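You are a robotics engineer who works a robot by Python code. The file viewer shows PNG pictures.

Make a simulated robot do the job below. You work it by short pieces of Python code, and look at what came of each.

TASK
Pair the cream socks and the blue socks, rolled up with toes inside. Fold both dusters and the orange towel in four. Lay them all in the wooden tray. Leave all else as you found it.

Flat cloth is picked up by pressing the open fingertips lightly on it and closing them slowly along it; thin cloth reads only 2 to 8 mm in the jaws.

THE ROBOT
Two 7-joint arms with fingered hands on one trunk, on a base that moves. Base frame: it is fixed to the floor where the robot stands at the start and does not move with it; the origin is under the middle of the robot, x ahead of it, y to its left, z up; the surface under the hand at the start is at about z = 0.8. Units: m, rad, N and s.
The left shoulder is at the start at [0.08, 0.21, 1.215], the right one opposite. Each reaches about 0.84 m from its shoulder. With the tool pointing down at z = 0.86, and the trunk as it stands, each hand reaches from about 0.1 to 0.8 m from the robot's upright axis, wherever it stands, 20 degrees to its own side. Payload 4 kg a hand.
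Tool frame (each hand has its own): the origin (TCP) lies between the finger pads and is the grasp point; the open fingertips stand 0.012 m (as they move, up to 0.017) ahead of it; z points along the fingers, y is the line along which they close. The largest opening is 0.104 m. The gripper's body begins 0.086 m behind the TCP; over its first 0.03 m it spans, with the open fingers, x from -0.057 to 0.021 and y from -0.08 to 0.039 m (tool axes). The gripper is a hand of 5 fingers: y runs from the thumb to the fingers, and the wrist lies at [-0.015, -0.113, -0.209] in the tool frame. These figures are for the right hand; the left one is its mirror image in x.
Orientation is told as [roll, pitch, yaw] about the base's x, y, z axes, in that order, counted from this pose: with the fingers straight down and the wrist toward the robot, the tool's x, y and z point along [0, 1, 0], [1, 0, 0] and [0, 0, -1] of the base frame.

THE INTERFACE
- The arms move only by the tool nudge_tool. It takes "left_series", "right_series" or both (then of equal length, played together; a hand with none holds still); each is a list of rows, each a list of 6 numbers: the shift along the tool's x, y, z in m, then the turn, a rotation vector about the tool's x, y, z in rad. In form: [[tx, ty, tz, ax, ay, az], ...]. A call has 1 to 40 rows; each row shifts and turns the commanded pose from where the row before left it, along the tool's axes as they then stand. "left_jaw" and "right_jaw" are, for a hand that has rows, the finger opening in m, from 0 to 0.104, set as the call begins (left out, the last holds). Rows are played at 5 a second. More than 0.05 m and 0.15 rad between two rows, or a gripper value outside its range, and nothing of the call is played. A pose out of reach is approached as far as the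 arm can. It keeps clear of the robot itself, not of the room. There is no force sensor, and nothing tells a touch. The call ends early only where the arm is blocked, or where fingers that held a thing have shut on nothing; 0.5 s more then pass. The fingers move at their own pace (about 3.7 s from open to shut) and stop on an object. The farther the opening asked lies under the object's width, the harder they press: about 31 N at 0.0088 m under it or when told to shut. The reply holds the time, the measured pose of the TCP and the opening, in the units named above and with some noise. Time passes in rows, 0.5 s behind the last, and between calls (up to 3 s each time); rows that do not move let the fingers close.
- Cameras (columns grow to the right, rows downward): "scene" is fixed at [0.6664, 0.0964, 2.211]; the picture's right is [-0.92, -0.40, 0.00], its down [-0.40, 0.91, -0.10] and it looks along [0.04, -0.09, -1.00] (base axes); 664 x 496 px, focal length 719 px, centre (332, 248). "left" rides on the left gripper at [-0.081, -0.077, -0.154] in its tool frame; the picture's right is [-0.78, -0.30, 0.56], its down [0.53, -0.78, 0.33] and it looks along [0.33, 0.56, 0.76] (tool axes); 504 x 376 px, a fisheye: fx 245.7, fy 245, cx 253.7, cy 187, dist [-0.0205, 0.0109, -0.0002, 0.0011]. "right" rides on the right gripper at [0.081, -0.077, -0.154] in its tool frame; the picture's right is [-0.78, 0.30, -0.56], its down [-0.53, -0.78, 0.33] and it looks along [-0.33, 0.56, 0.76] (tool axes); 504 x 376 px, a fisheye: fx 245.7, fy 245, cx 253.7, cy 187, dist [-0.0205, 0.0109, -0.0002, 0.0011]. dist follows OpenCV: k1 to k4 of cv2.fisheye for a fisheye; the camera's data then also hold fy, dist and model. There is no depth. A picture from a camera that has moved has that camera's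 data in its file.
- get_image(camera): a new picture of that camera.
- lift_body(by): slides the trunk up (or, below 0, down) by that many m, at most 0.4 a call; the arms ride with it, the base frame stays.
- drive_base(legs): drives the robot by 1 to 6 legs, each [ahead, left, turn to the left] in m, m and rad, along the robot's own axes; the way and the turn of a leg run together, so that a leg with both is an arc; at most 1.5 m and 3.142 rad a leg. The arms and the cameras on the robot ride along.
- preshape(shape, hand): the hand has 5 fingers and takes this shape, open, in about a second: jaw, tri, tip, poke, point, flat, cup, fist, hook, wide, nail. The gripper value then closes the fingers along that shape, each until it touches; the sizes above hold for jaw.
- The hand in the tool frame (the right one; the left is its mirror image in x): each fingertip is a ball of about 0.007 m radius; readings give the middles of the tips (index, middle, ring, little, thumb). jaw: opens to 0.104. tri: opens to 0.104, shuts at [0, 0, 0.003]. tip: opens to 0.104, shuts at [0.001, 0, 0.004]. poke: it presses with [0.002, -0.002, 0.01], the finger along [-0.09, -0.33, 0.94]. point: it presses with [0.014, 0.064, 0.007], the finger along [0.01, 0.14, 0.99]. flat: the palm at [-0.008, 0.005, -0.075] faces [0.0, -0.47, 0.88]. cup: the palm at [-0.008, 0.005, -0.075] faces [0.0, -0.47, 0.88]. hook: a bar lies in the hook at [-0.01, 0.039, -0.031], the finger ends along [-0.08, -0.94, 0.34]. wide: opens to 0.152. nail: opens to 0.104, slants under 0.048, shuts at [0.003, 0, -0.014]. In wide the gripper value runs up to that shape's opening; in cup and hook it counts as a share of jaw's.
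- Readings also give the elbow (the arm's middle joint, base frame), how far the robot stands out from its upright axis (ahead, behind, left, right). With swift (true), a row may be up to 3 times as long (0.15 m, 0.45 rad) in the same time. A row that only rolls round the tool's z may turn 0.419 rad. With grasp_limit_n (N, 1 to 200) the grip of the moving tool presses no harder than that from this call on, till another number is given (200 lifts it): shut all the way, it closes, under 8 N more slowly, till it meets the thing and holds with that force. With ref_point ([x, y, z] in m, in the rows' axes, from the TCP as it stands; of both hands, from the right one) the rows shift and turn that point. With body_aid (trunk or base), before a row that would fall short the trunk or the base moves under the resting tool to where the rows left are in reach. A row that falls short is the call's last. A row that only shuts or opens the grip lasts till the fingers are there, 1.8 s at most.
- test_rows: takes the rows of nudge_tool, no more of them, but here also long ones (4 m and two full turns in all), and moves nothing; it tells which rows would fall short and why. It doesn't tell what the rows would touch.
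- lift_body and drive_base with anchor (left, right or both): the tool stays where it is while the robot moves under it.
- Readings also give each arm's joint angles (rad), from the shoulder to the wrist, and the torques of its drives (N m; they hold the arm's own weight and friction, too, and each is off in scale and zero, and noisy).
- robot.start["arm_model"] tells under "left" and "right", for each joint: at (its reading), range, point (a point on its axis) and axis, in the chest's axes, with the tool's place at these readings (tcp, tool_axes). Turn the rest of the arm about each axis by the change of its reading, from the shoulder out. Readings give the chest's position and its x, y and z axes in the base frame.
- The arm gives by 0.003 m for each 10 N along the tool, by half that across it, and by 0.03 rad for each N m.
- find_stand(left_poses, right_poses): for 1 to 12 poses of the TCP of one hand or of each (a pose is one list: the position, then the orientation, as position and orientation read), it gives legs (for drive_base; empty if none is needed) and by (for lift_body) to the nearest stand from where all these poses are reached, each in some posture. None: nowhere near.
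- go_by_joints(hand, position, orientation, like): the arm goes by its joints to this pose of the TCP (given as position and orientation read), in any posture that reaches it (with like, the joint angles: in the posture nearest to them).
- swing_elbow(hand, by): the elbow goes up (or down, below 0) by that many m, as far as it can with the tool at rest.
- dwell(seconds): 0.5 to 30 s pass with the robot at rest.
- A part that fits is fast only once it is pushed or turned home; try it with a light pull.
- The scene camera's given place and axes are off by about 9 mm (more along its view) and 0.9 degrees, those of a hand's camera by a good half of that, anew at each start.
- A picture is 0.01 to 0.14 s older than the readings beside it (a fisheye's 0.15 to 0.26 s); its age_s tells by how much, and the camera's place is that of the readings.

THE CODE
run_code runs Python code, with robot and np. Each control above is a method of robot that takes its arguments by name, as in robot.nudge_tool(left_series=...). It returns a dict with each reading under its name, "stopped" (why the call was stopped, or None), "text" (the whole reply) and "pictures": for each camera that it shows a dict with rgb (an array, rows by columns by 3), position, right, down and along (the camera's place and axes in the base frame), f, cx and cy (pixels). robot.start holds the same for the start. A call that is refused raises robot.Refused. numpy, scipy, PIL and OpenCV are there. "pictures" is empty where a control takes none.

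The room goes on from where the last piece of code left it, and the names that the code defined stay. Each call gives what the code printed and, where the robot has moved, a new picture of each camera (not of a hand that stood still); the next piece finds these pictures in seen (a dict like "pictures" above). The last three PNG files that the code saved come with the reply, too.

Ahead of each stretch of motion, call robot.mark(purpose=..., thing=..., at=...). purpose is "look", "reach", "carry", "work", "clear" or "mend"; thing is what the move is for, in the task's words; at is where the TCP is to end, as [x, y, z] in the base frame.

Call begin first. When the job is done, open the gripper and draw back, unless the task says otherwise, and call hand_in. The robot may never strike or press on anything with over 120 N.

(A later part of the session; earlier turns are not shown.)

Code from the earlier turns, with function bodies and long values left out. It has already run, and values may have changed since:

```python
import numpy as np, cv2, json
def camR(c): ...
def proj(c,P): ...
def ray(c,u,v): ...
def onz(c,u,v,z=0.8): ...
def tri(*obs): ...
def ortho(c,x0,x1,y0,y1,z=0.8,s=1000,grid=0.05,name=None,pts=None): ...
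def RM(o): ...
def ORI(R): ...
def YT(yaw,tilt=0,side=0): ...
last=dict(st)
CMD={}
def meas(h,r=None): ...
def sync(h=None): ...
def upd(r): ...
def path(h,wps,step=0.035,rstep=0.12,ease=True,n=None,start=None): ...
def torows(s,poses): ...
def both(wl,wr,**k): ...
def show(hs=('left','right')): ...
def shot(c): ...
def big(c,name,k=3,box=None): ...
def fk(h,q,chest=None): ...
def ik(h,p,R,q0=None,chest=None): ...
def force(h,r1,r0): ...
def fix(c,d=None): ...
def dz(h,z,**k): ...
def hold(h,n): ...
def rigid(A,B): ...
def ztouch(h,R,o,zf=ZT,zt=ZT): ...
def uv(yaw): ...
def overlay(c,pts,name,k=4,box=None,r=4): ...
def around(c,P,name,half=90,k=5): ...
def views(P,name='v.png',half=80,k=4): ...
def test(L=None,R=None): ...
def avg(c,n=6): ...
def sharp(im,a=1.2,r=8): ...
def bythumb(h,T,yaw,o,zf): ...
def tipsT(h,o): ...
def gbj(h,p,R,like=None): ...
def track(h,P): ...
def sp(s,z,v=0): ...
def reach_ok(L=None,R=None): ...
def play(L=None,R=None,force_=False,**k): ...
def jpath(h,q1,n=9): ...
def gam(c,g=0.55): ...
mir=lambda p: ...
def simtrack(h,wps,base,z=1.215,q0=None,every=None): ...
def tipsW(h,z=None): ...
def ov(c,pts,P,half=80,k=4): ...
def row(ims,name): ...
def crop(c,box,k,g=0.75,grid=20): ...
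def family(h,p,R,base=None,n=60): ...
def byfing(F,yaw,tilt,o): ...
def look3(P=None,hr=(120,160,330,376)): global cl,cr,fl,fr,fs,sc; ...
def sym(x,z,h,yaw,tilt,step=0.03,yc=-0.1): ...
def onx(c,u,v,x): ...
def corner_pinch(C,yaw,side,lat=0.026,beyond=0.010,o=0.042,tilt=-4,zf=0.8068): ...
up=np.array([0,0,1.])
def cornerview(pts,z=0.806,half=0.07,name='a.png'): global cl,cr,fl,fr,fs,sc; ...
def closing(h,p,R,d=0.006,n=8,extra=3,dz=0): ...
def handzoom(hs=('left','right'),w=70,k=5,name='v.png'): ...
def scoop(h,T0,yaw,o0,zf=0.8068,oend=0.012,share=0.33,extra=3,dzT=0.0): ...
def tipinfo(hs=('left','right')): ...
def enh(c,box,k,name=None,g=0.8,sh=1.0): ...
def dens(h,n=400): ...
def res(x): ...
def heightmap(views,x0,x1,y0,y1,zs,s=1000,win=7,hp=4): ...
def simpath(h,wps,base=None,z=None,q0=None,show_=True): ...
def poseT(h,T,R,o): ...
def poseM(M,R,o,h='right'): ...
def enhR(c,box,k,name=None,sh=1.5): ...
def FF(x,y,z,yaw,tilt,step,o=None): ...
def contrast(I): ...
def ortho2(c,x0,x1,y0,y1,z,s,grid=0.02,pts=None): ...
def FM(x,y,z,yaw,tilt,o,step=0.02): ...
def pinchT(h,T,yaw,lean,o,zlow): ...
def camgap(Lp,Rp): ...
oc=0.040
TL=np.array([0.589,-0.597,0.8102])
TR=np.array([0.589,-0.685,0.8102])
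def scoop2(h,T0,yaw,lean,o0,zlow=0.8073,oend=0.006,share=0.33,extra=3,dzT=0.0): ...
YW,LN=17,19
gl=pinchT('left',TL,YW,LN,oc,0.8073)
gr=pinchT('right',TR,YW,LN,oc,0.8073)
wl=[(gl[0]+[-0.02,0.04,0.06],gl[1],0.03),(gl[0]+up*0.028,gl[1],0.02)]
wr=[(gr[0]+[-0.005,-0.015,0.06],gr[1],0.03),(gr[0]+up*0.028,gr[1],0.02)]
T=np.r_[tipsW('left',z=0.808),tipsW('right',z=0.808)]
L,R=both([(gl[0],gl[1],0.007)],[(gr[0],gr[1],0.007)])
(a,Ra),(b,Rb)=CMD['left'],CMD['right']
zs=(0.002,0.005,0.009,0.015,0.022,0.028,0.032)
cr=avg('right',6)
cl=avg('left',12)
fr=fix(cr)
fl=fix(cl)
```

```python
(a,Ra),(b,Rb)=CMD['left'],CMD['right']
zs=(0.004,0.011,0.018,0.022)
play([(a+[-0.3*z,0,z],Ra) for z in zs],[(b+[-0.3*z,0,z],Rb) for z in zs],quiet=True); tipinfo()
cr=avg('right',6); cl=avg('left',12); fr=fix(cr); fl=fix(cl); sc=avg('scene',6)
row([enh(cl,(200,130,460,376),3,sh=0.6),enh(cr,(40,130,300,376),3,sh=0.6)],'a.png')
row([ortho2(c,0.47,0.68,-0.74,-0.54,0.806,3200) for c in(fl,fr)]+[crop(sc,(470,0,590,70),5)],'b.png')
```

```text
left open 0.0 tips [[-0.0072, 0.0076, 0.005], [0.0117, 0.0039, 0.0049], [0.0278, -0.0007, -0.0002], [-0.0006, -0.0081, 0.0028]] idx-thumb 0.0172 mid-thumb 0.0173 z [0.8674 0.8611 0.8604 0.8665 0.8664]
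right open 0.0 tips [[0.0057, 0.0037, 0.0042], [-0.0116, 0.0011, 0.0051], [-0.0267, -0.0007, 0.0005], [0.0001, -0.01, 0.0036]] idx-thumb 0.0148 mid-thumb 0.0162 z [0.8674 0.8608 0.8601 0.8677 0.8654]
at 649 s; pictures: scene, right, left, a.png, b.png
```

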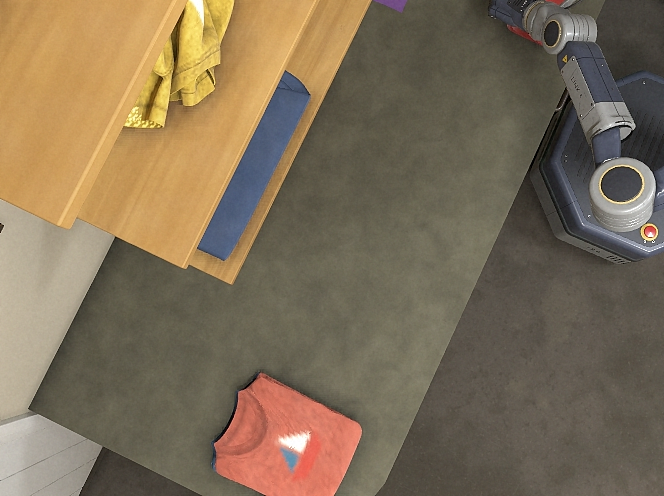

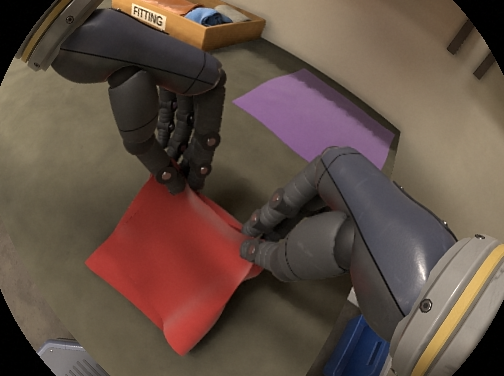

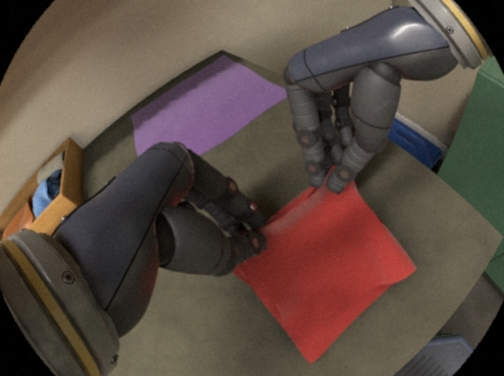

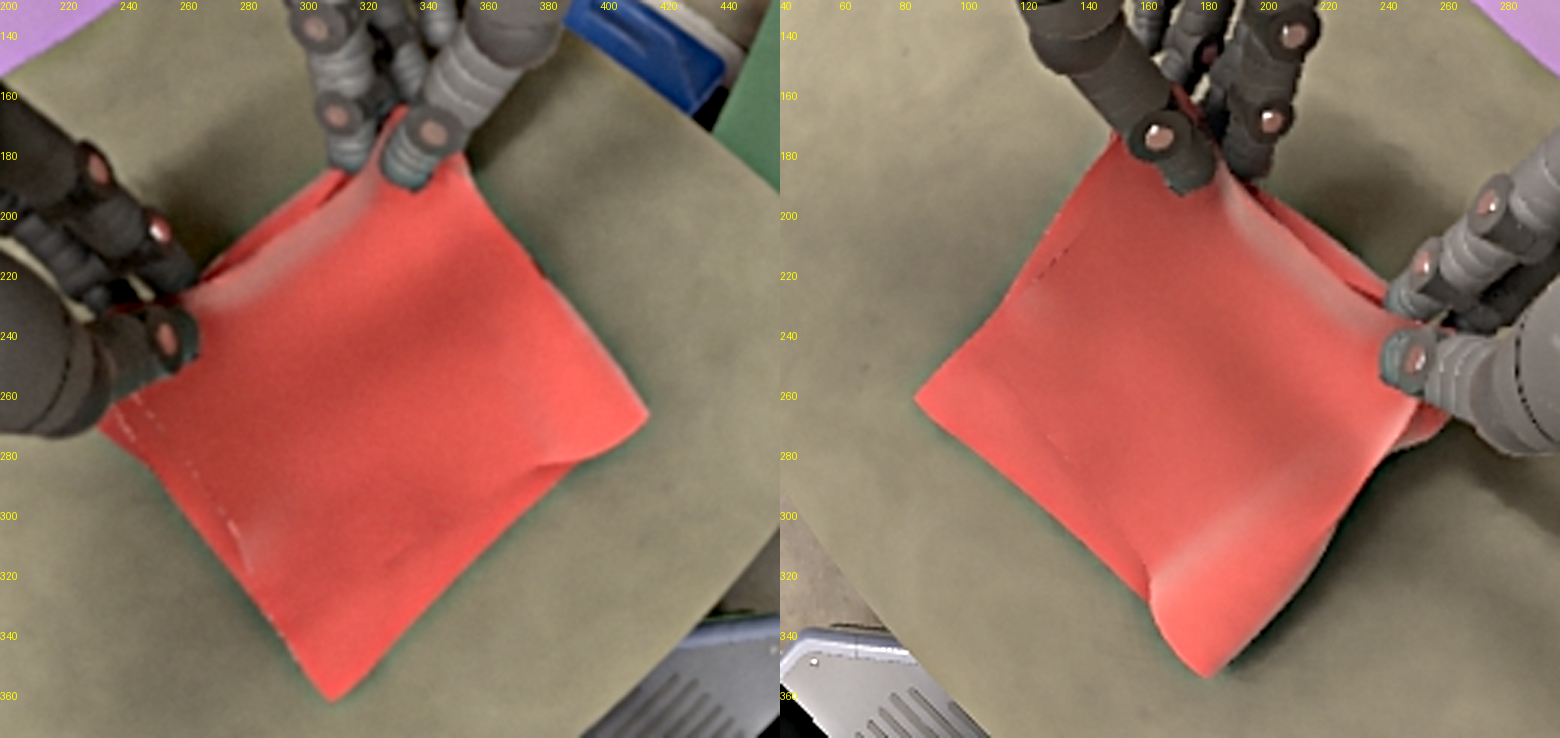

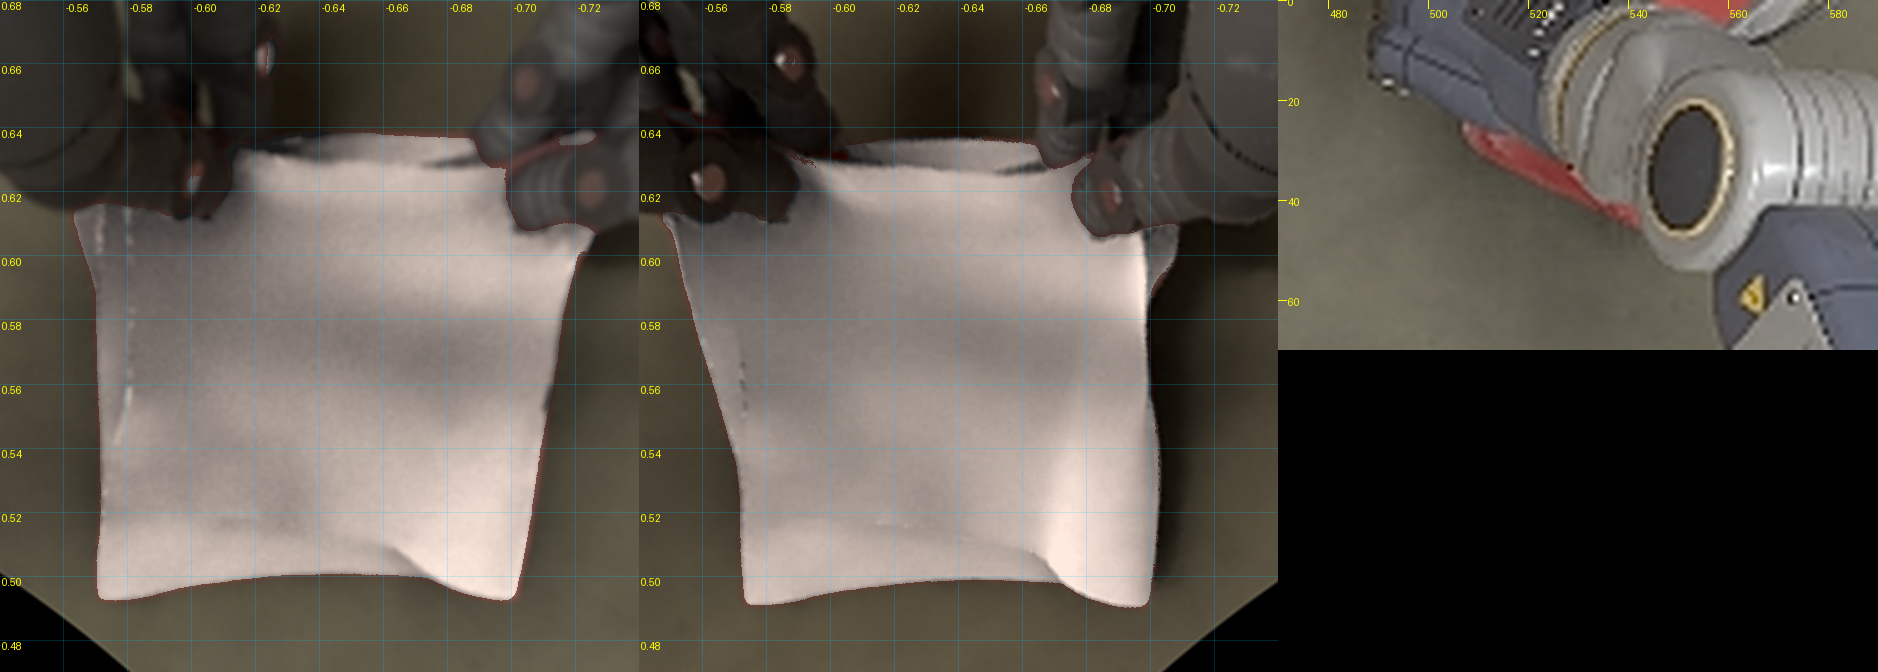

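```python
(a,Ra),(b,Rb)=CMD['left'],CMD['right']
def two(xc,yc,z,hw,tilt,step=0.02,yaw=None,lean=None):
    yaw=YW if yaw is None else yaw; lean=LN if lean is None else lean
    return ([xc,yc+hw,z],YT(-yaw,tilt,-lean),step),([xc,yc-hw,z],YT(yaw,tilt,lean),step)
hw=(a[1]-b[1])/2; yc=(a[1]+b[1])/2; print(hw,yc)
w=two(0.60,yc,0.935,hw,14,0.018); L,R=both([w[0]],[w[1]]); play(L,R,quiet=True)
b0=last['robot x, y, heading']; bt=[0.272,-0.085-(yc-b0[1])]
W=[two(0.60+bt[0]-b0[0],-0.085,0.935,hw,14),two(0.90,-0.085,0.935,hw,19),two(0.97,-0.085,0.915,hw,19),two(1.02,-0.085,0.89,hw,17),two(1.045,-0.085,0.858,hw,15)]
for i,h in enumerate(('left','right')): simpath(h,[w[i] for w in W],base=bt)
print(b0,bt)
```

```text
0.04078520061199398 -0.641
l [ 0.812 -0.044  0.935] [ 0.8   1.23 -1.79  1.72  0.65 -0.58  1.09] 0.0 elbow [0.54 0.34 1.13] wrist [0.69 0.08 1.09]
l [ 0.9   -0.044  0.935] [ 0.64  1.29 -1.79  1.39  0.79 -0.34  0.99] 0.0 elbow [0.57 0.31 1.15] wrist [0.76 0.08 1.08]
l [ 0.97  -0.044  0.915] [ 0.43  1.33 -1.85  0.99  1.53 -0.18  0.36] 0.0001 elbow [0.61 0.26 1.17] wrist [0.83 0.08 1.06]
l [ 1.02  -0.044  0.89 ] [ 0.22  1.18 -1.45  0.55  1.87 -0.39 -0.34] 0.0 elbow [0.62 0.2  1.11] wrist [0.89 0.08 1.04]
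l [ 1.045 -0.044  0.858] [-0.03  1.19 -1.18  0.08  2.08 -0.5  -0.78] 0.005 elbow [0.63 0.13 1.11] wrist [0.91 0.08 1.02]
left shelf clearance 0.062 joint margin 0.05 err 0.005
r [ 0.812 -0.126  0.935] [ 0.75  0.67 -1.27  1.71  0.62 -0.93  0.47] 0.0 elbow [ 0.48 -0.44  0.99] wrist [ 0.69 -0.25  1.09]
r [ 0.9   -0.126  0.935] [ 0.57  0.83 -1.18  1.38  0.77 -0.7   0.36] 0.0 elbow [ 0.53 -0.43  1.02] wrist [ 0.76 -0.25  1.08]
r [ 0.97  -0.126  0.915] [ 0.38  0.96 -1.13  0.99  1.05 -0.54  0.12] 0.0 elbow [ 0.57 -0.41  1.05] wrist [ 0.83 -0.25  1.06]
r [ 1.02  -0.126  0.89 ] [ 0.15  1.07 -0.97  0.54  1.38 -0.51 -0.29] 0.0 elbow [ 0.61 -0.35  1.07] wrist [ 0.89 -0.25  1.04]
r [ 1.045 -0.126  0.858] [-0.06  1.17 -0.75  0.08  1.64 -0.5  -0.75] 0.0054 elbow [ 0.62 -0.3   1.1 ] wrist [ 0.91 -0.25  1.02]
right shelf clearance 0.069 joint margin 0.05 err 0.0054
[0.0599, -0.6455, 0.005] [0.272, np.float64(-0.08949999999999995)]
at 651 s; pictures: scene, right, left
```

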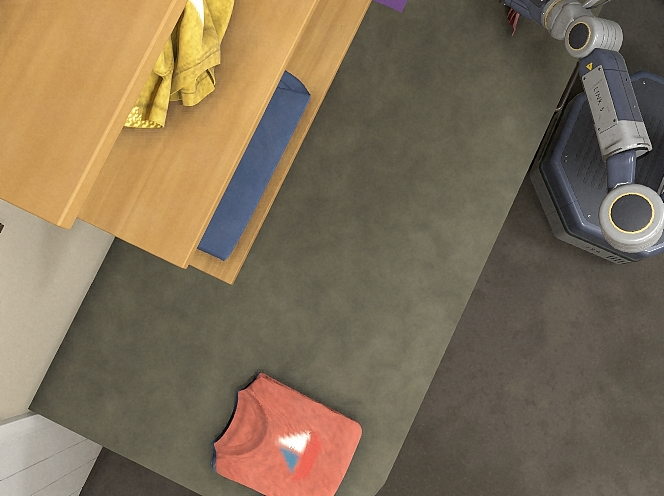

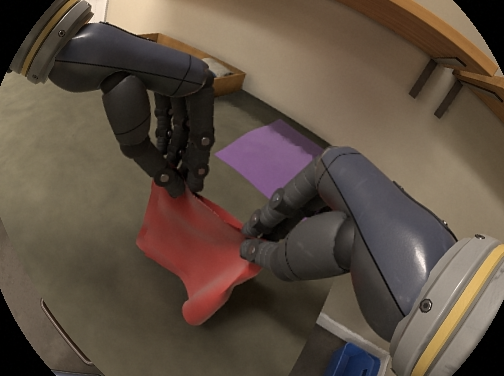

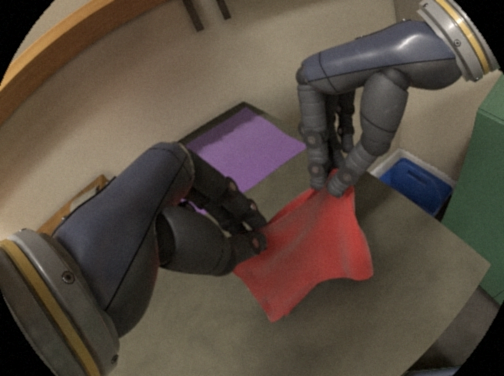

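```python
r=upd(robot.swing_elbow(hand='left',by=-0.13)); print(r['stopped'],last['left_elbow'],last['left_joint angles'])
bt=[0.288,-0.0895]
W=[two(0.60+bt[0]-b0[0],-0.085,0.935,hw,14),two(0.90,-0.085,0.937,hw,21),two(0.97,-0.085,0.915,hw,22),two(1.015,-0.085,0.888,hw,22),two(1.036,-0.085,0.856,hw,21)]
ok=[simpath(h,[w[i] for w in W],base=bt) for i,h in enumerate(('left','right'))]
assert all(o[1]>0.055 and o[3]<0.002 for o in ok)
def drive_to(x,y,th=0.0):
    b=last['robot x, y, heading']; c,s=np.cos(b[2]),np.sin(b[2]); dx,dy=x-b[0],y-b[1]
    r=upd(robot.drive_base(legs=[[float(c*dx+s*dy),float(-s*dx+c*dy),0.0]])); sync(); print(r['stopped'],last['robot x, y, heading'],CMD['left'][0],CMD['right'][0])
drive_to(*bt); tipinfo()
cr=avg('right',6); cl=avg('left',12); fr=fix(cr); fl=fix(cl); sc=avg('scene',4)
row([enh(cr,(40,40,320,340),3,sh=0.5),crop(sc,(250,120,400,260),6)],'a.png')
```

```text
None [0.261, -0.284, 1.004] [0.791, 0.733, -1.337, 1.71, 0.675, -0.89, 0.485]
l [ 0.828 -0.044  0.935] [ 0.8   0.72 -1.34  1.72  0.66 -0.89  0.49] 0.0 elbow [0.49 0.27 1.  ] wrist [0.7  0.08 1.09]
l [ 0.9   -0.044  0.937] [ 0.67  0.81 -1.27  1.47  0.75 -0.66  0.39] 0.0 elbow [0.52 0.27 1.02] wrist [0.76 0.09 1.08]
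l [ 0.97  -0.044  0.915] [ 0.49  0.94 -1.24  1.1   1.02 -0.47  0.18] 0.0 elbow [0.57 0.25 1.05] wrist [0.82 0.09 1.05]
l [ 1.015 -0.044  0.888] [ 0.31  0.99 -1.14  0.76  1.38 -0.4  -0.23] 0.0 elbow [0.6  0.21 1.06] wrist [0.87 0.09 1.02]
l [ 1.036 -0.044  0.856] [ 0.14  1.   -0.94  0.46  1.64 -0.41 -0.64] 0.0 elbow [0.61 0.17 1.06] wrist [0.89 0.09 1.  ]
left shelf clearance 0.077 joint margin 0.43 err 0.0
r [ 0.828 -0.126  0.935] [ 0.75  0.67 -1.28  1.71  0.62 -0.93  0.47] 0.0 elbow [ 0.49 -0.44  0.99] wrist [ 0.7  -0.25  1.09]
r [ 0.9   -0.126  0.937] [ 0.62  0.77 -1.21  1.47  0.71 -0.68  0.37] 0.0 elbow [ 0.52 -0.43  1.01] wrist [ 0.76 -0.26  1.08]
r [ 0.97  -0.126  0.915] [ 0.45  0.91 -1.18  1.1   0.97 -0.49  0.18] 0.0 elbow [ 0.57 -0.42  1.04] wrist [ 0.82 -0.26  1.05]
r [ 1.015 -0.126  0.888] [ 0.28  0.97 -1.09  0.76  1.32 -0.4  -0.2 ] 0.0 elbow [ 0.6  -0.38  1.05] wrist [ 0.87 -0.26  1.02]
r [ 1.036 -0.126  0.856] [ 0.11  1.   -0.9   0.46  1.59 -0.41 -0.61] 0.0 elbow [ 0.61 -0.34  1.06] wrist [ 0.89 -0.26  1.  ]
right shelf clearance 0.077 joint margin 0.42 err 0.0
None [0.2859, -0.0886, 0.005] [ 0.827  -0.0407  0.9341] [ 0.8264 -0.1176  0.9347]
left open 0.0 tips [[-0.0072, 0.0076, 0.005], [0.0117, 0.0039, 0.0049], [0.0278, -0.0007, -0.0002], [-0.0006, -0.0081, 0.0028]] idx-thumb 0.0172 mid-thumb 0.0173 z [0.9337 0.9268 0.9251 0.9314 0.9298]
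right open 0.0 tips [[0.0054, 0.0028, 0.0032], [-0.0116, 0.0011, 0.0051], [-0.0267, -0.0007, 0.0005], [0.0001, -0.01, 0.0036]] idx-thumb 0.0139 mid-thumb 0.0162 z [0.9342 0.9266 0.9256 0.9332 0.929 ]
at 656 s; pictures: scene, right, left, a.png
```

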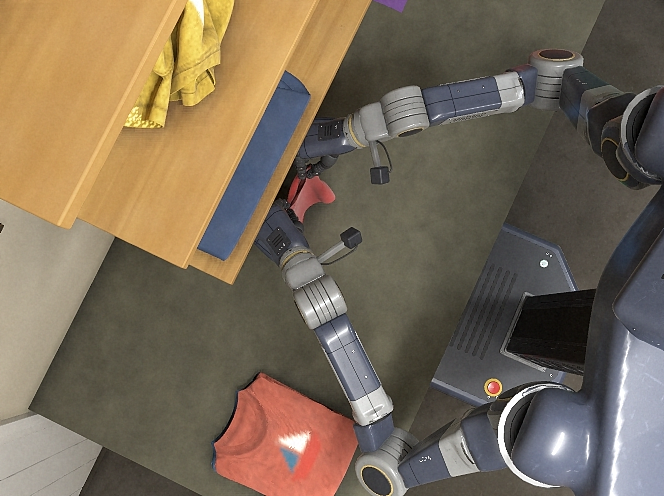

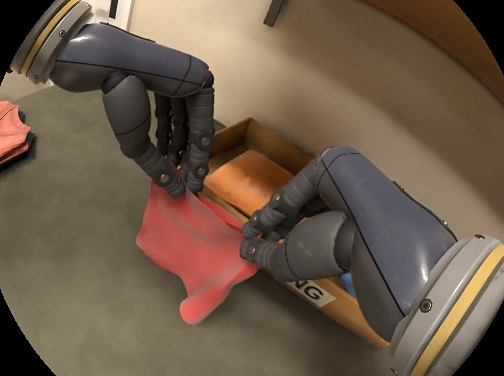

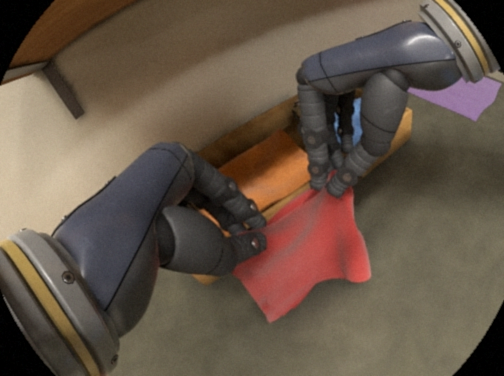

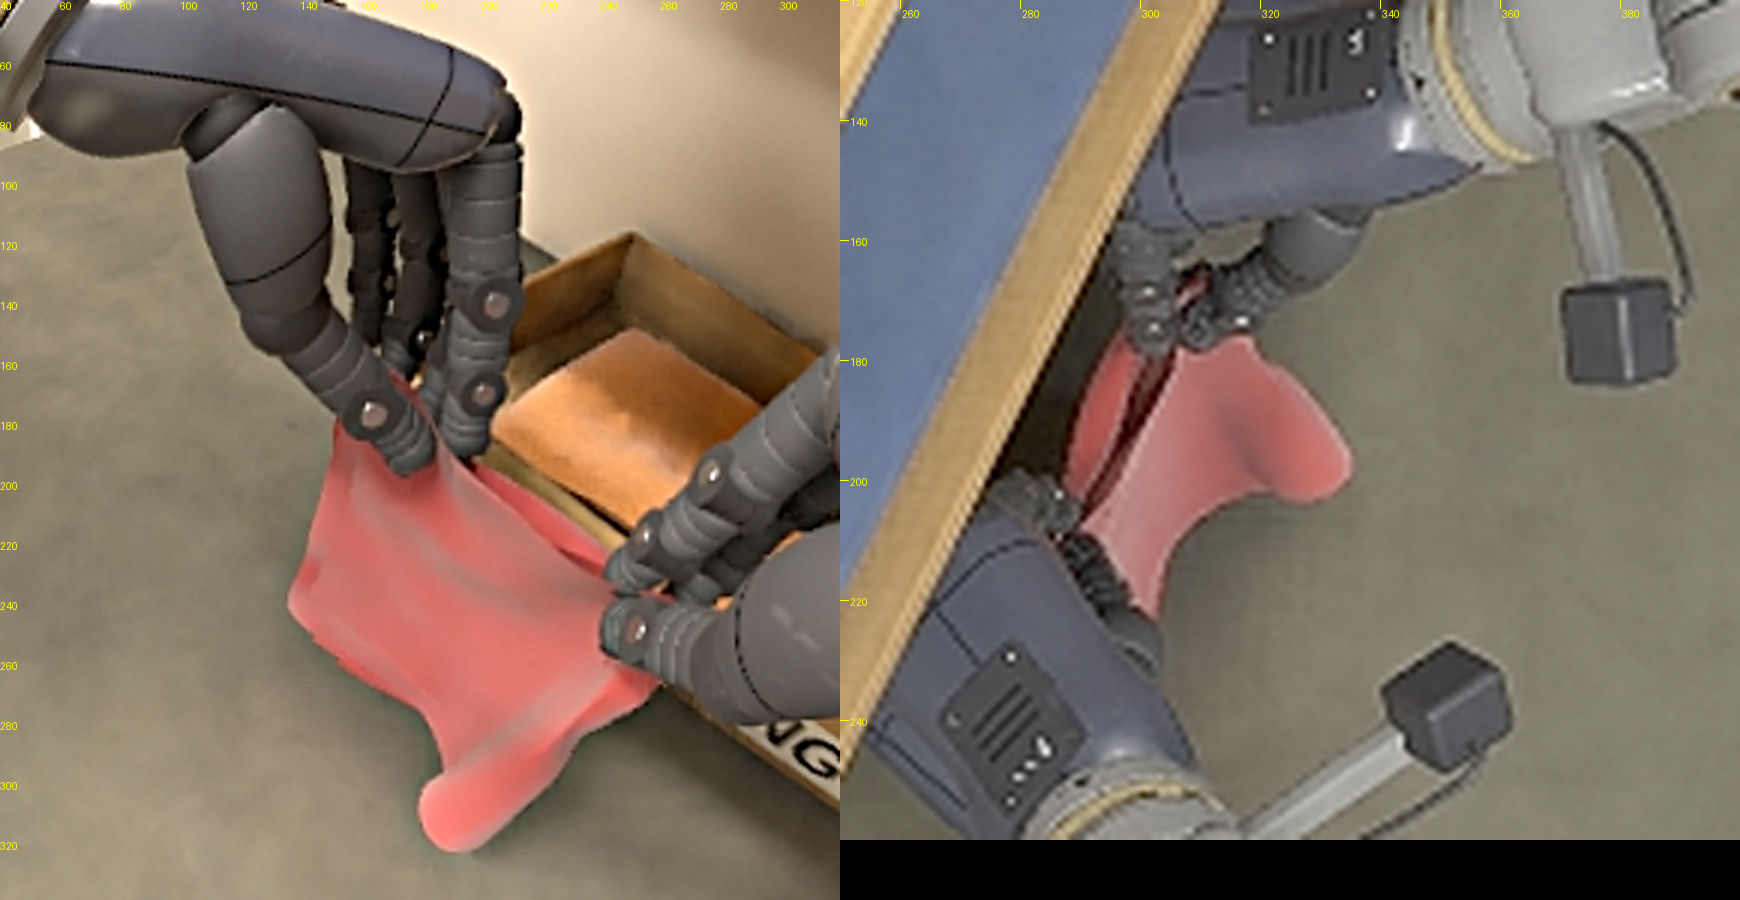

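```python
hw=0.040
W=[two(0.90,-0.082,0.930,hw,21,0.02),two(0.965,-0.082,0.908,hw,22,0.016),two(1.012,-0.082,0.884,hw,22,0.014),two(1.036,-0.082,0.858,hw,21,0.010)]
ok=[simpath(h,[w[i] for w in W],show_=False) for i,h in enumerate(('left','right'))]
L,R=both([w[0] for w in W],[w[1] for w in W]); play(L,R); tipinfo()
cr=avg('right',8); cl=avg('left',12); fr=fix(cr); fl=fix(cl)
row([enh(cl,(190,130,480,376),3,sh=0.6,g=0.7),enh(cr,(20,130,310,376),3,sh=0.6,g=0.7)],'a.png')
row([ortho(c,0.88,1.10,-0.22,0.04,z=0.835,s=2800,grid=0.02) for c in(fl,fr)],'b.png')
```

```text
left shelf clearance 0.085 joint margin 0.42 err 0.0
right shelf clearance 0.085 joint margin 0.41 err 0.0
t 660.2 rows 18 wall 21
l p [ 1.0366 -0.0441  0.8572] err mm [ 0.6 -2.1 -0.8] rot err [-0.1 -0.2 -0.1] open 0.0 elbow [0.608, 0.172, 1.062] 
   q [0.127, 1.014, -0.955, 0.459, 1.667, -0.408, -0.648] tau [2.5, 16.18, 2.28, 3.22, 0.21, 0.92, -0.26]
r p [ 1.037  -0.1207  0.8579] err mm [ 1.   1.3 -0.1] rot err [ 0.5 -0.3  0.1] open 0.0 elbow [0.61, -0.345, 1.058] 
   q [0.138, 1.0, -0.944, 0.489, 1.602, -0.394, -0.585] tau [1.61, 17.32, 1.93, 4.29, 0.02, 1.08, -0.19]
left open 0.0 tips [[-0.0072, 0.0076, 0.005], [0.0117, 0.0039, 0.0049], [0.0278, -0.0007, -0.0002], [-0.0006, -0.0081, 0.0028]] idx-thumb 0.0172 mid-thumb 0.0173 z [0.8577 0.8507 0.8487 0.8551 0.852 ]
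right open 0.0 tips [[0.0054, 0.0028, 0.0032], [-0.0116, 0.0011, 0.0051], [-0.0267, -0.0007, 0.0005], [0.0001, -0.01, 0.0036]] idx-thumb 0.0139 mid-thumb 0.0162 z [0.8578 0.8502 0.8489 0.8563 0.8511]
at 660 s; pictures: scene, right, left, a.png, b.png
```

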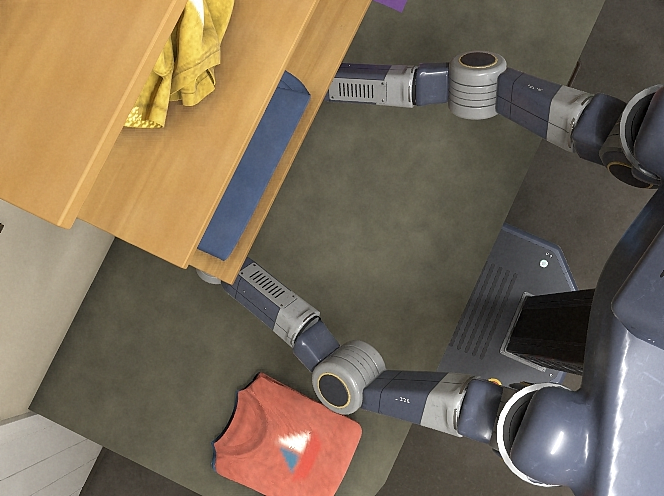

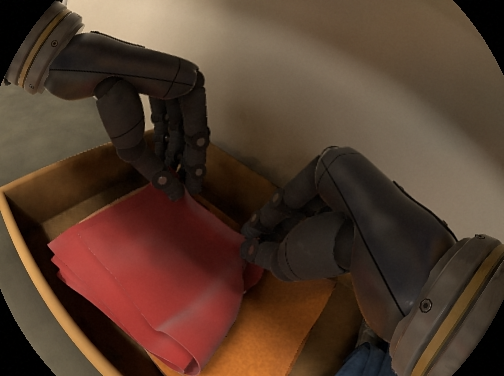

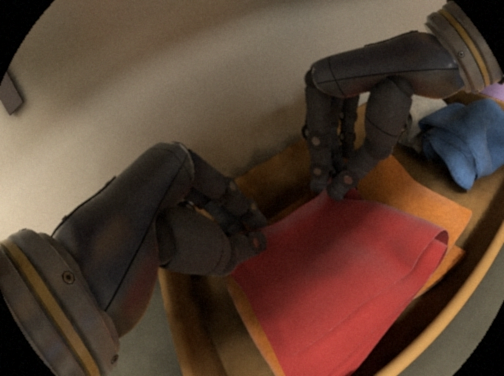

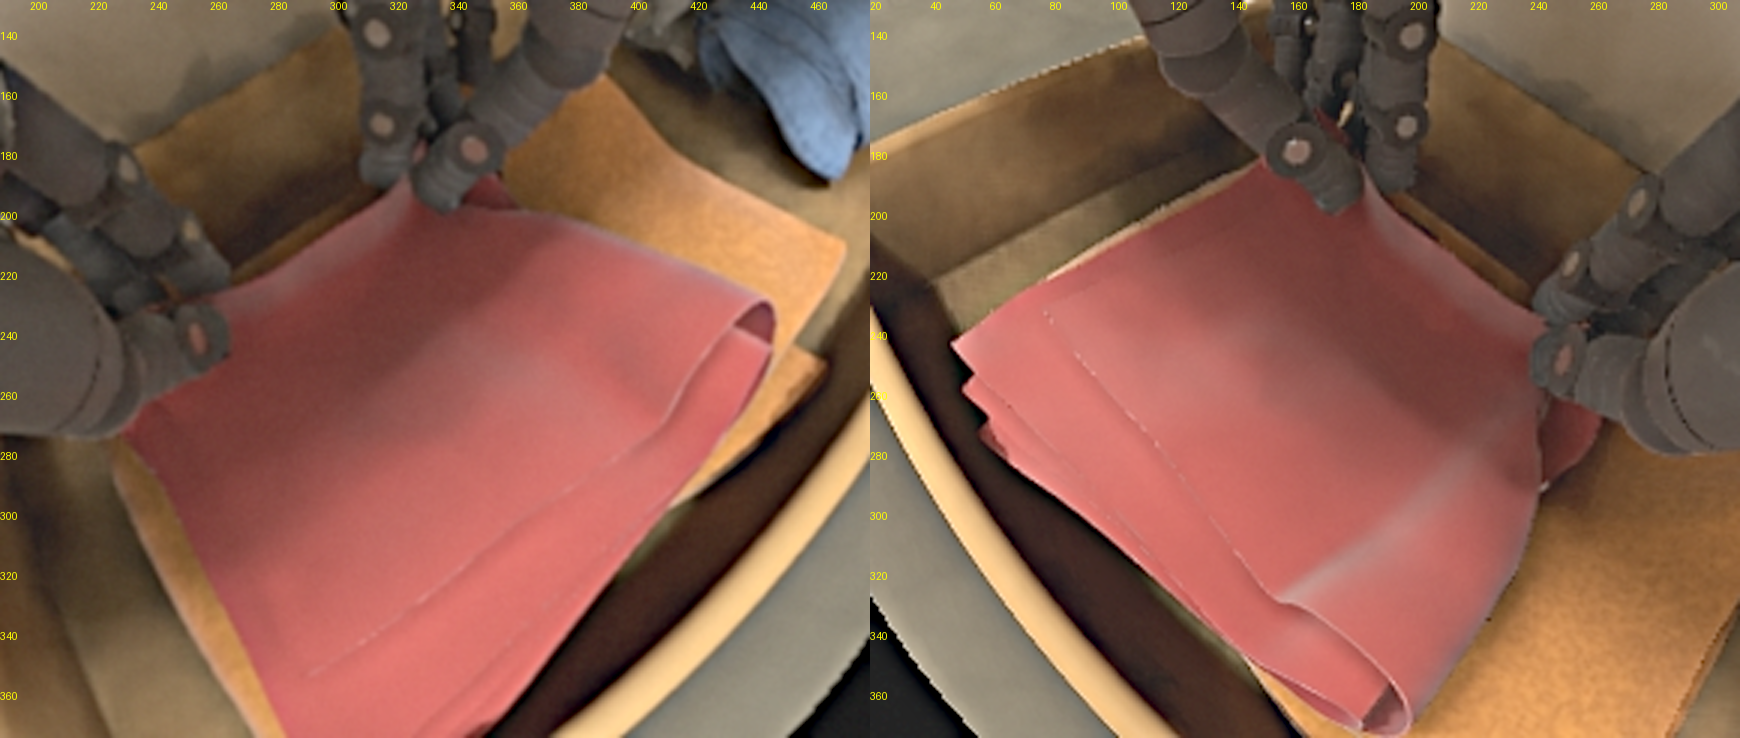

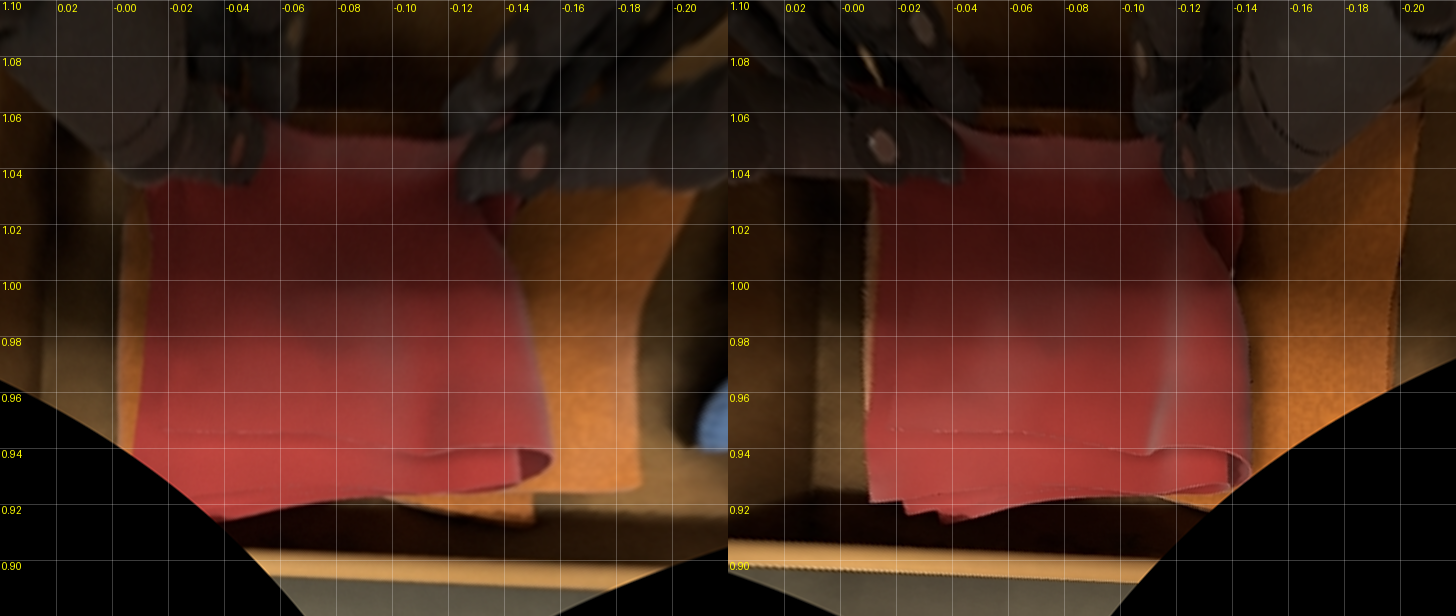

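```python
robot.mark(purpose='clear',thing='red duster',at=[0.97,-0.16,0.915])
W=[two(1.036,-0.082,0.859,0.039,20,0.0003),two(1.034,-0.082,0.885,0.046,20,0.010),two(0.975,-0.082,0.915,0.07,21,0.022)]
L,R=both([w[0] for w in W],[w[1] for w in W]); play(L,R,lj=0.028,rj=0.028)
cr=avg('right',8); cl=avg('left',12); fr=fix(cr); fl=fix(cl)
row([enh(cl,(230,110,480,330),4,sh=0.6,g=0.7),enh(cr,(30,110,280,330),4,sh=0.6,g=0.7)],'a.png')
row([ortho(c,0.88,1.10,-0.22,0.04,z=0.837,s=2800,grid=0.02) for c in(fl,fr)],'b.png')
```

```text
t 663.7 rows 13 wall 10
l p [ 0.9749 -0.0123  0.9155] err mm [-0.1 -0.3  0.5] rot err [-0.1 -0.  -0. ] open 0.0284 elbow [0.569, 0.27, 1.065] 
   q [0.538, 1.009, -1.318, 1.073, 1.211, -0.456, 0.07] tau [0.22, 13.2, 4.23, 3.45, 0.27, 1.04, -0.18]
r p [ 0.975  -0.1527  0.9151] err mm [ 0.  -0.7  0.1] rot err [ 0.2  0.3 -0.1] open 0.0284 elbow [0.57, -0.435, 1.055] 
   q [0.531, 0.97, -1.255, 1.089, 1.124, -0.49, 0.105] tau [-0.57, 14.23, 3.86, 4.51, 0.19, 1.21, -0.13]
at 664 s; pictures: scene, right, left, a.png, b.png
```

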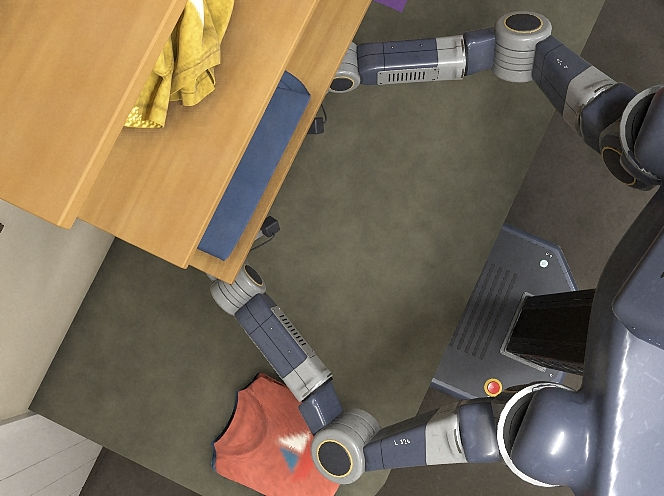

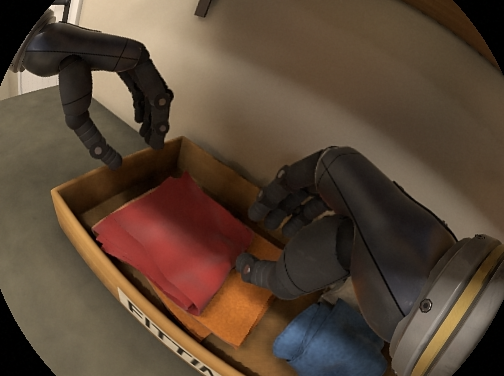

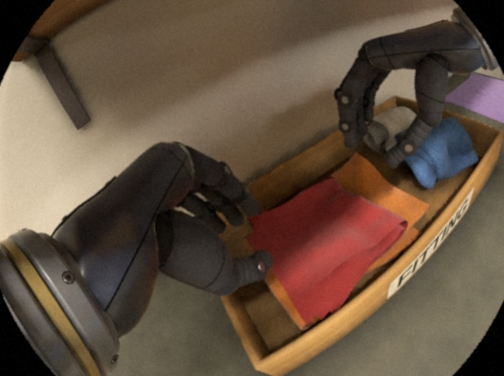

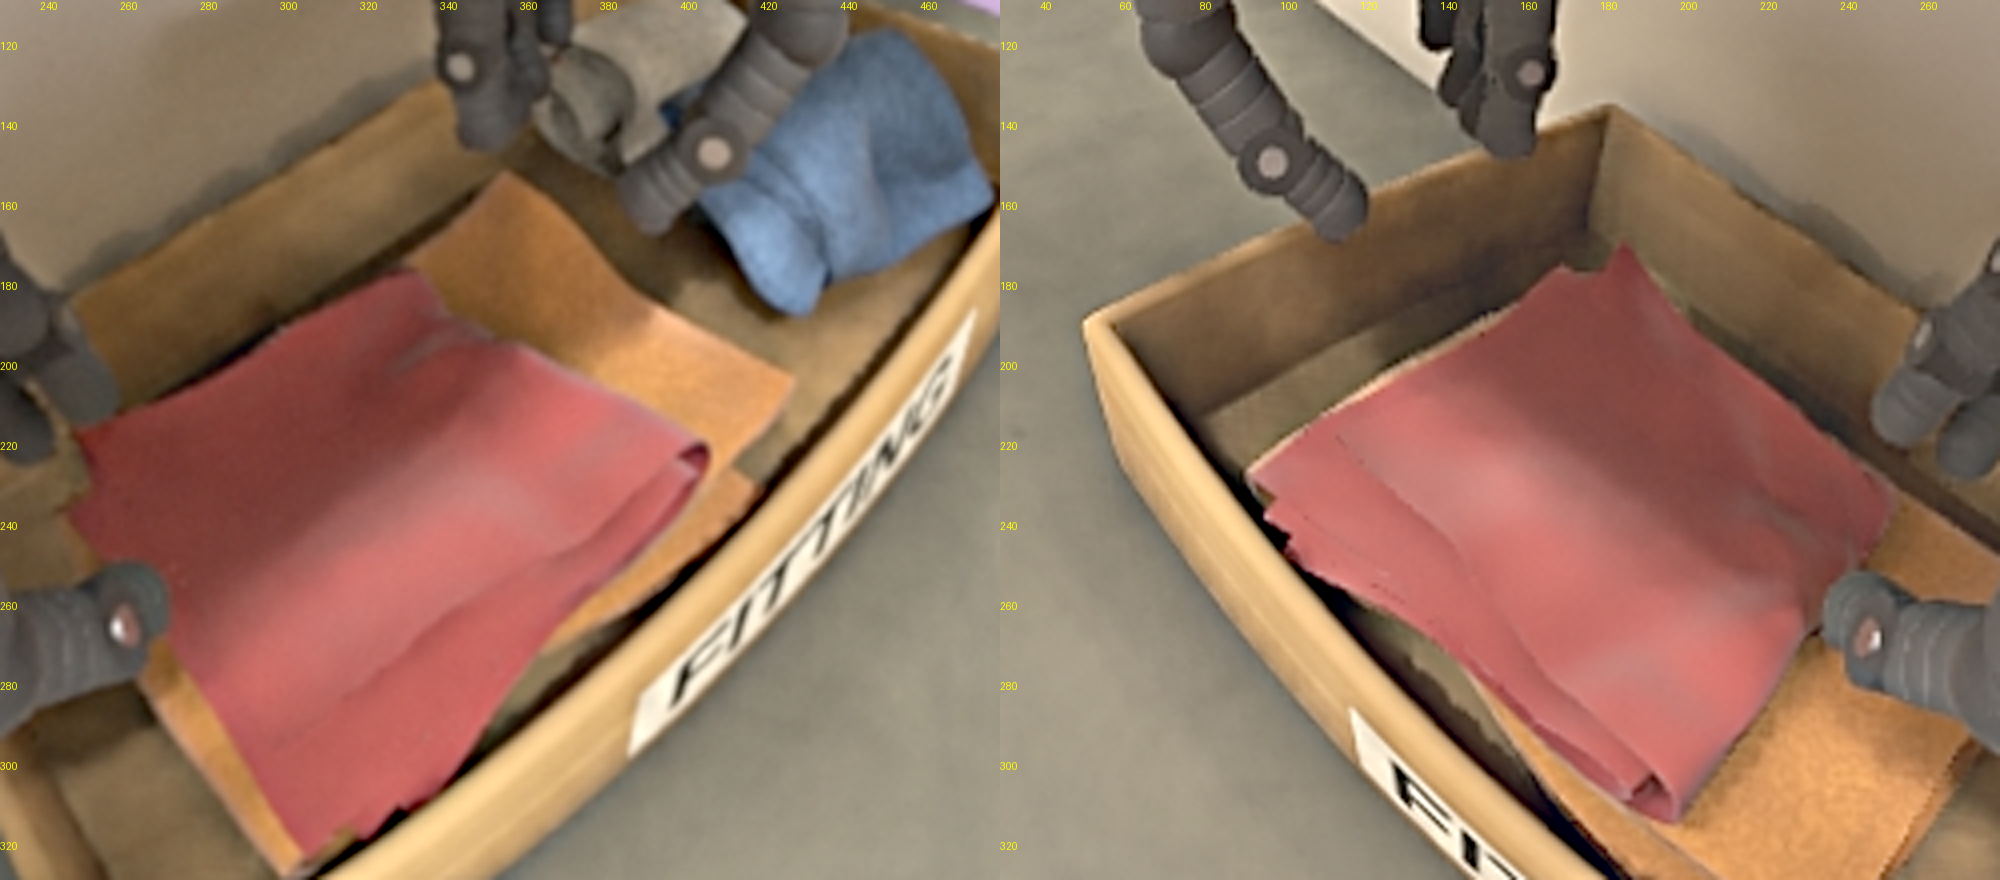

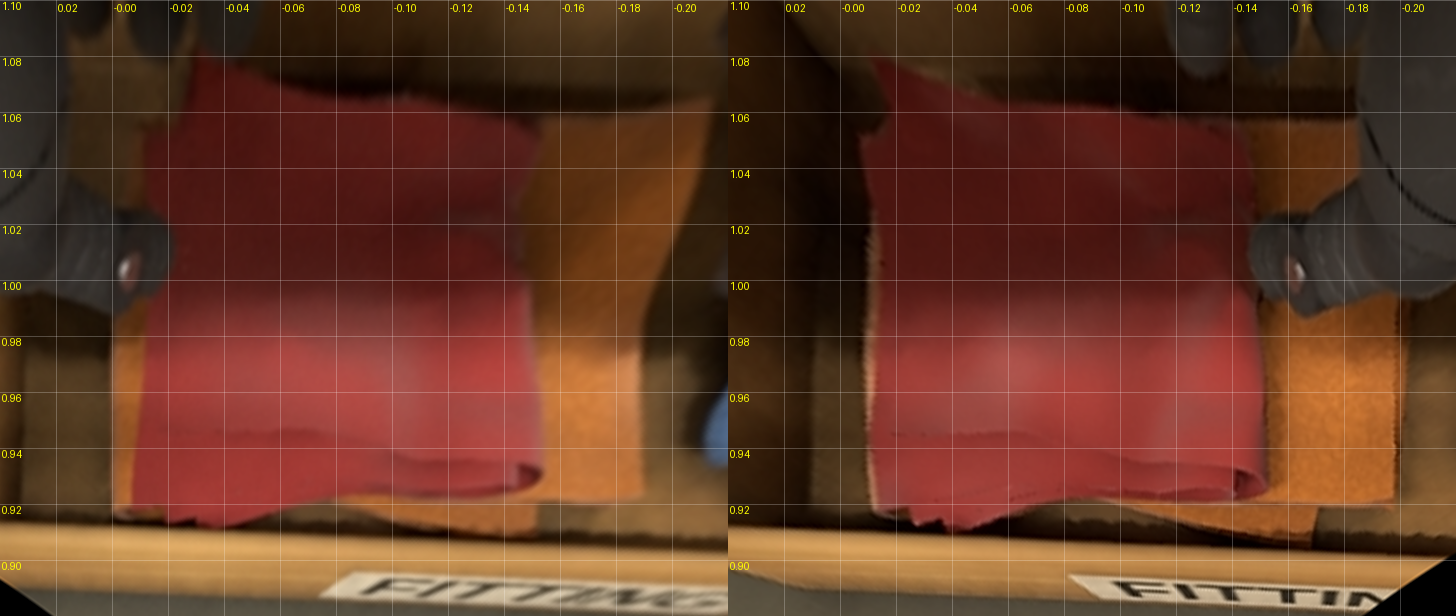

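```python
robot.mark(purpose='mend',thing='red duster',at=[0.995,-0.046,0.85])
Rs=YT(-12,22,-12); os_=0.028
def TT(x,y,z,step): return (*poseT('left',[x,y,z],Rs,os_),step)
wl=[TT(0.998,-0.038,0.868,0.02),TT(1.002,-0.040,0.8405,0.008)]
simpath('left',wl,show_=False)
play(path('left',wl),None,quiet=True); print(tipsW('left').round(4))
play(path('left',[TT(0.980,-0.040,0.8400,0.005)]),None,quiet=True); print(tipsW('left').round(4))
cr=avg('right',8); cl=avg('left',12); fr=fix(cr); fl=fix(cl)
row([enh(cr,(60,130,270,330),4,sh=0.8,g=0.7),ortho(fr,0.88,1.10,-0.22,0.04,z=0.835,s=3400,grid=0.02)],'a.png')
```

```text
left shelf clearance 0.084 joint margin 0.7 err 0.0
[[ 1.0387 -0.0544  0.8568]
 [ 1.0438 -0.0391  0.8541]
 [ 1.0476 -0.0214  0.8543]
 [ 1.0508 -0.0049  0.8632]
 [ 1.0014 -0.0406  0.8407]]
[[ 1.0165 -0.0542  0.8562]
 [ 1.0216 -0.039   0.8535]
 [ 1.0254 -0.0212  0.8537]
 [ 1.0286 -0.0047  0.8626]
 [ 0.9792 -0.0406  0.8401]]
at 668 s; pictures: scene, left, a.png
```

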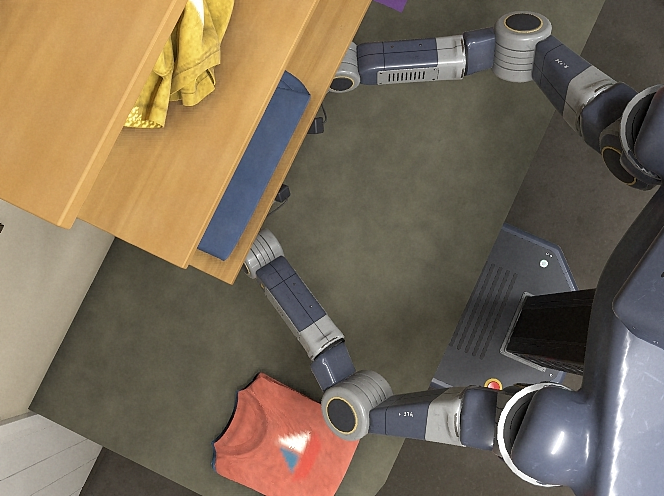

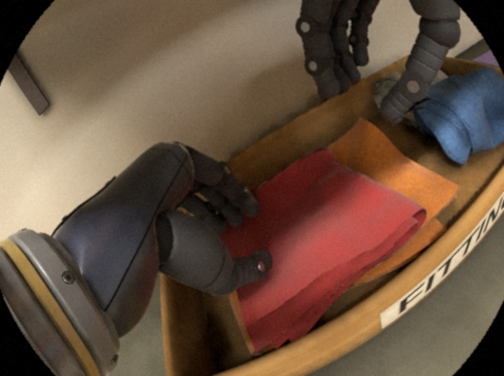

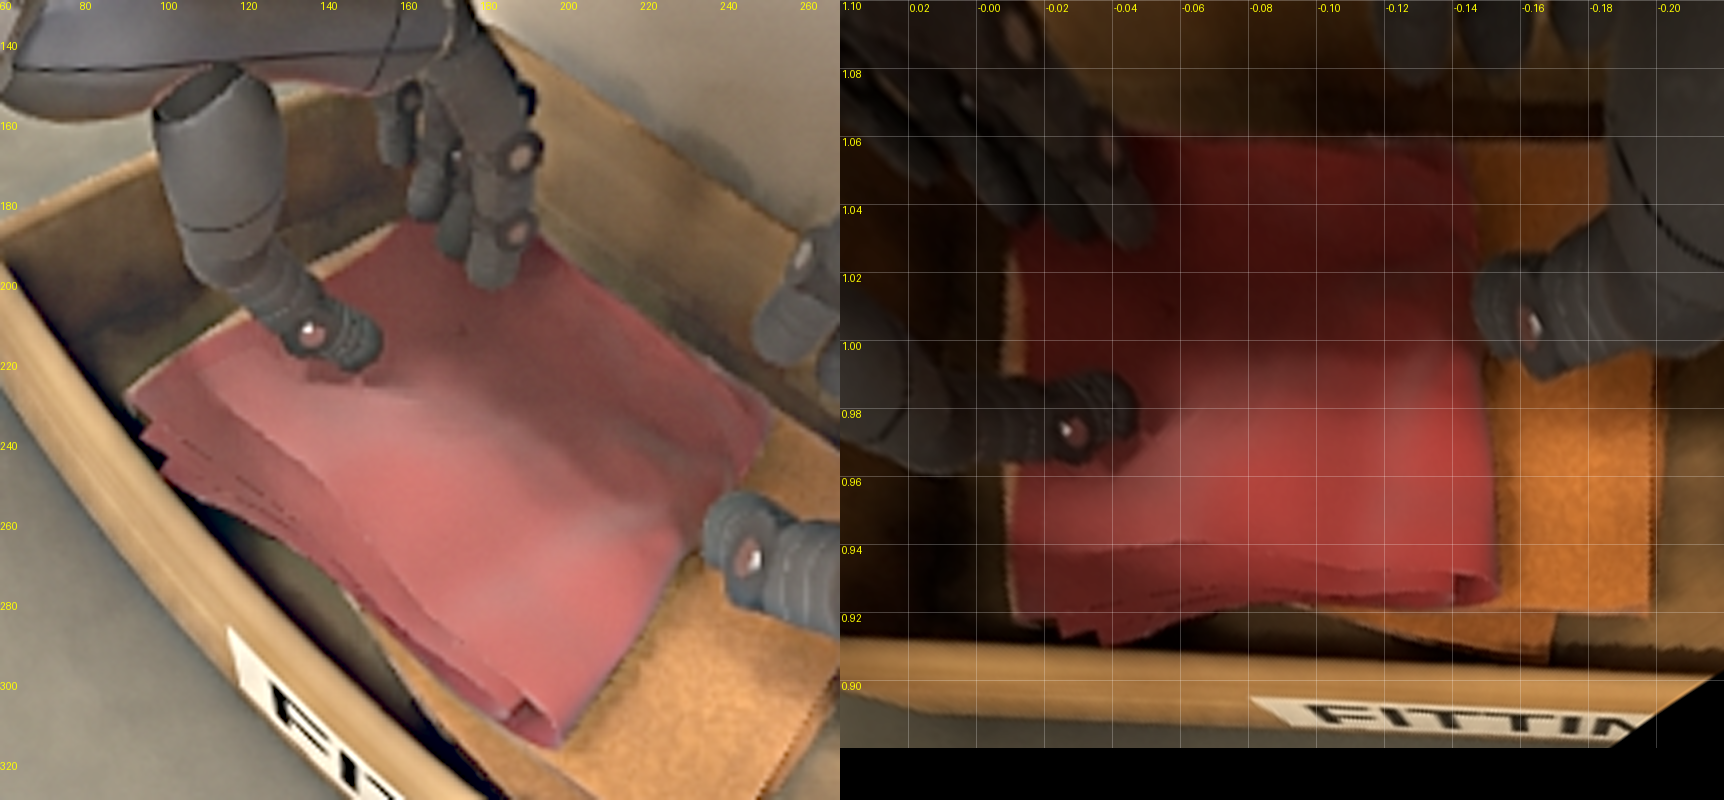

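```python
play(path('left',[TT(0.977,-0.040,0.8372,0.003),TT(0.961,-0.040,0.8368,0.005)]),None,quiet=True); print(tipsW('left').round(4))
robot.mark(purpose='clear',thing='red duster',at=[0.95,-0.01,0.915])
p,Rr_=CMD['left']
play(path('left',[(p+[0.002,0,0.025],Rr_,0.012),([0.96,-0.012,0.915],YT(-14,20,-12),0.022)]),None,quiet=True)
cr=avg('right',8); cl=avg('left',12); fr=fix(cr); fl=fix(cl)
row([enh(cr,(60,130,270,330),4,sh=0.8,g=0.7),ortho(fr,0.88,1.10,-0.22,0.04,z=0.835,s=3400,grid=0.02)],'a.png')
```

```text
[[ 0.9978 -0.0543  0.8535]
 [ 1.0029 -0.0391  0.8508]
 [ 1.0067 -0.0213  0.851 ]
 [ 1.0099 -0.0048  0.8599]
 [ 0.9605 -0.0407  0.8374]]
at 671 s; pictures: scene, left, a.png
```

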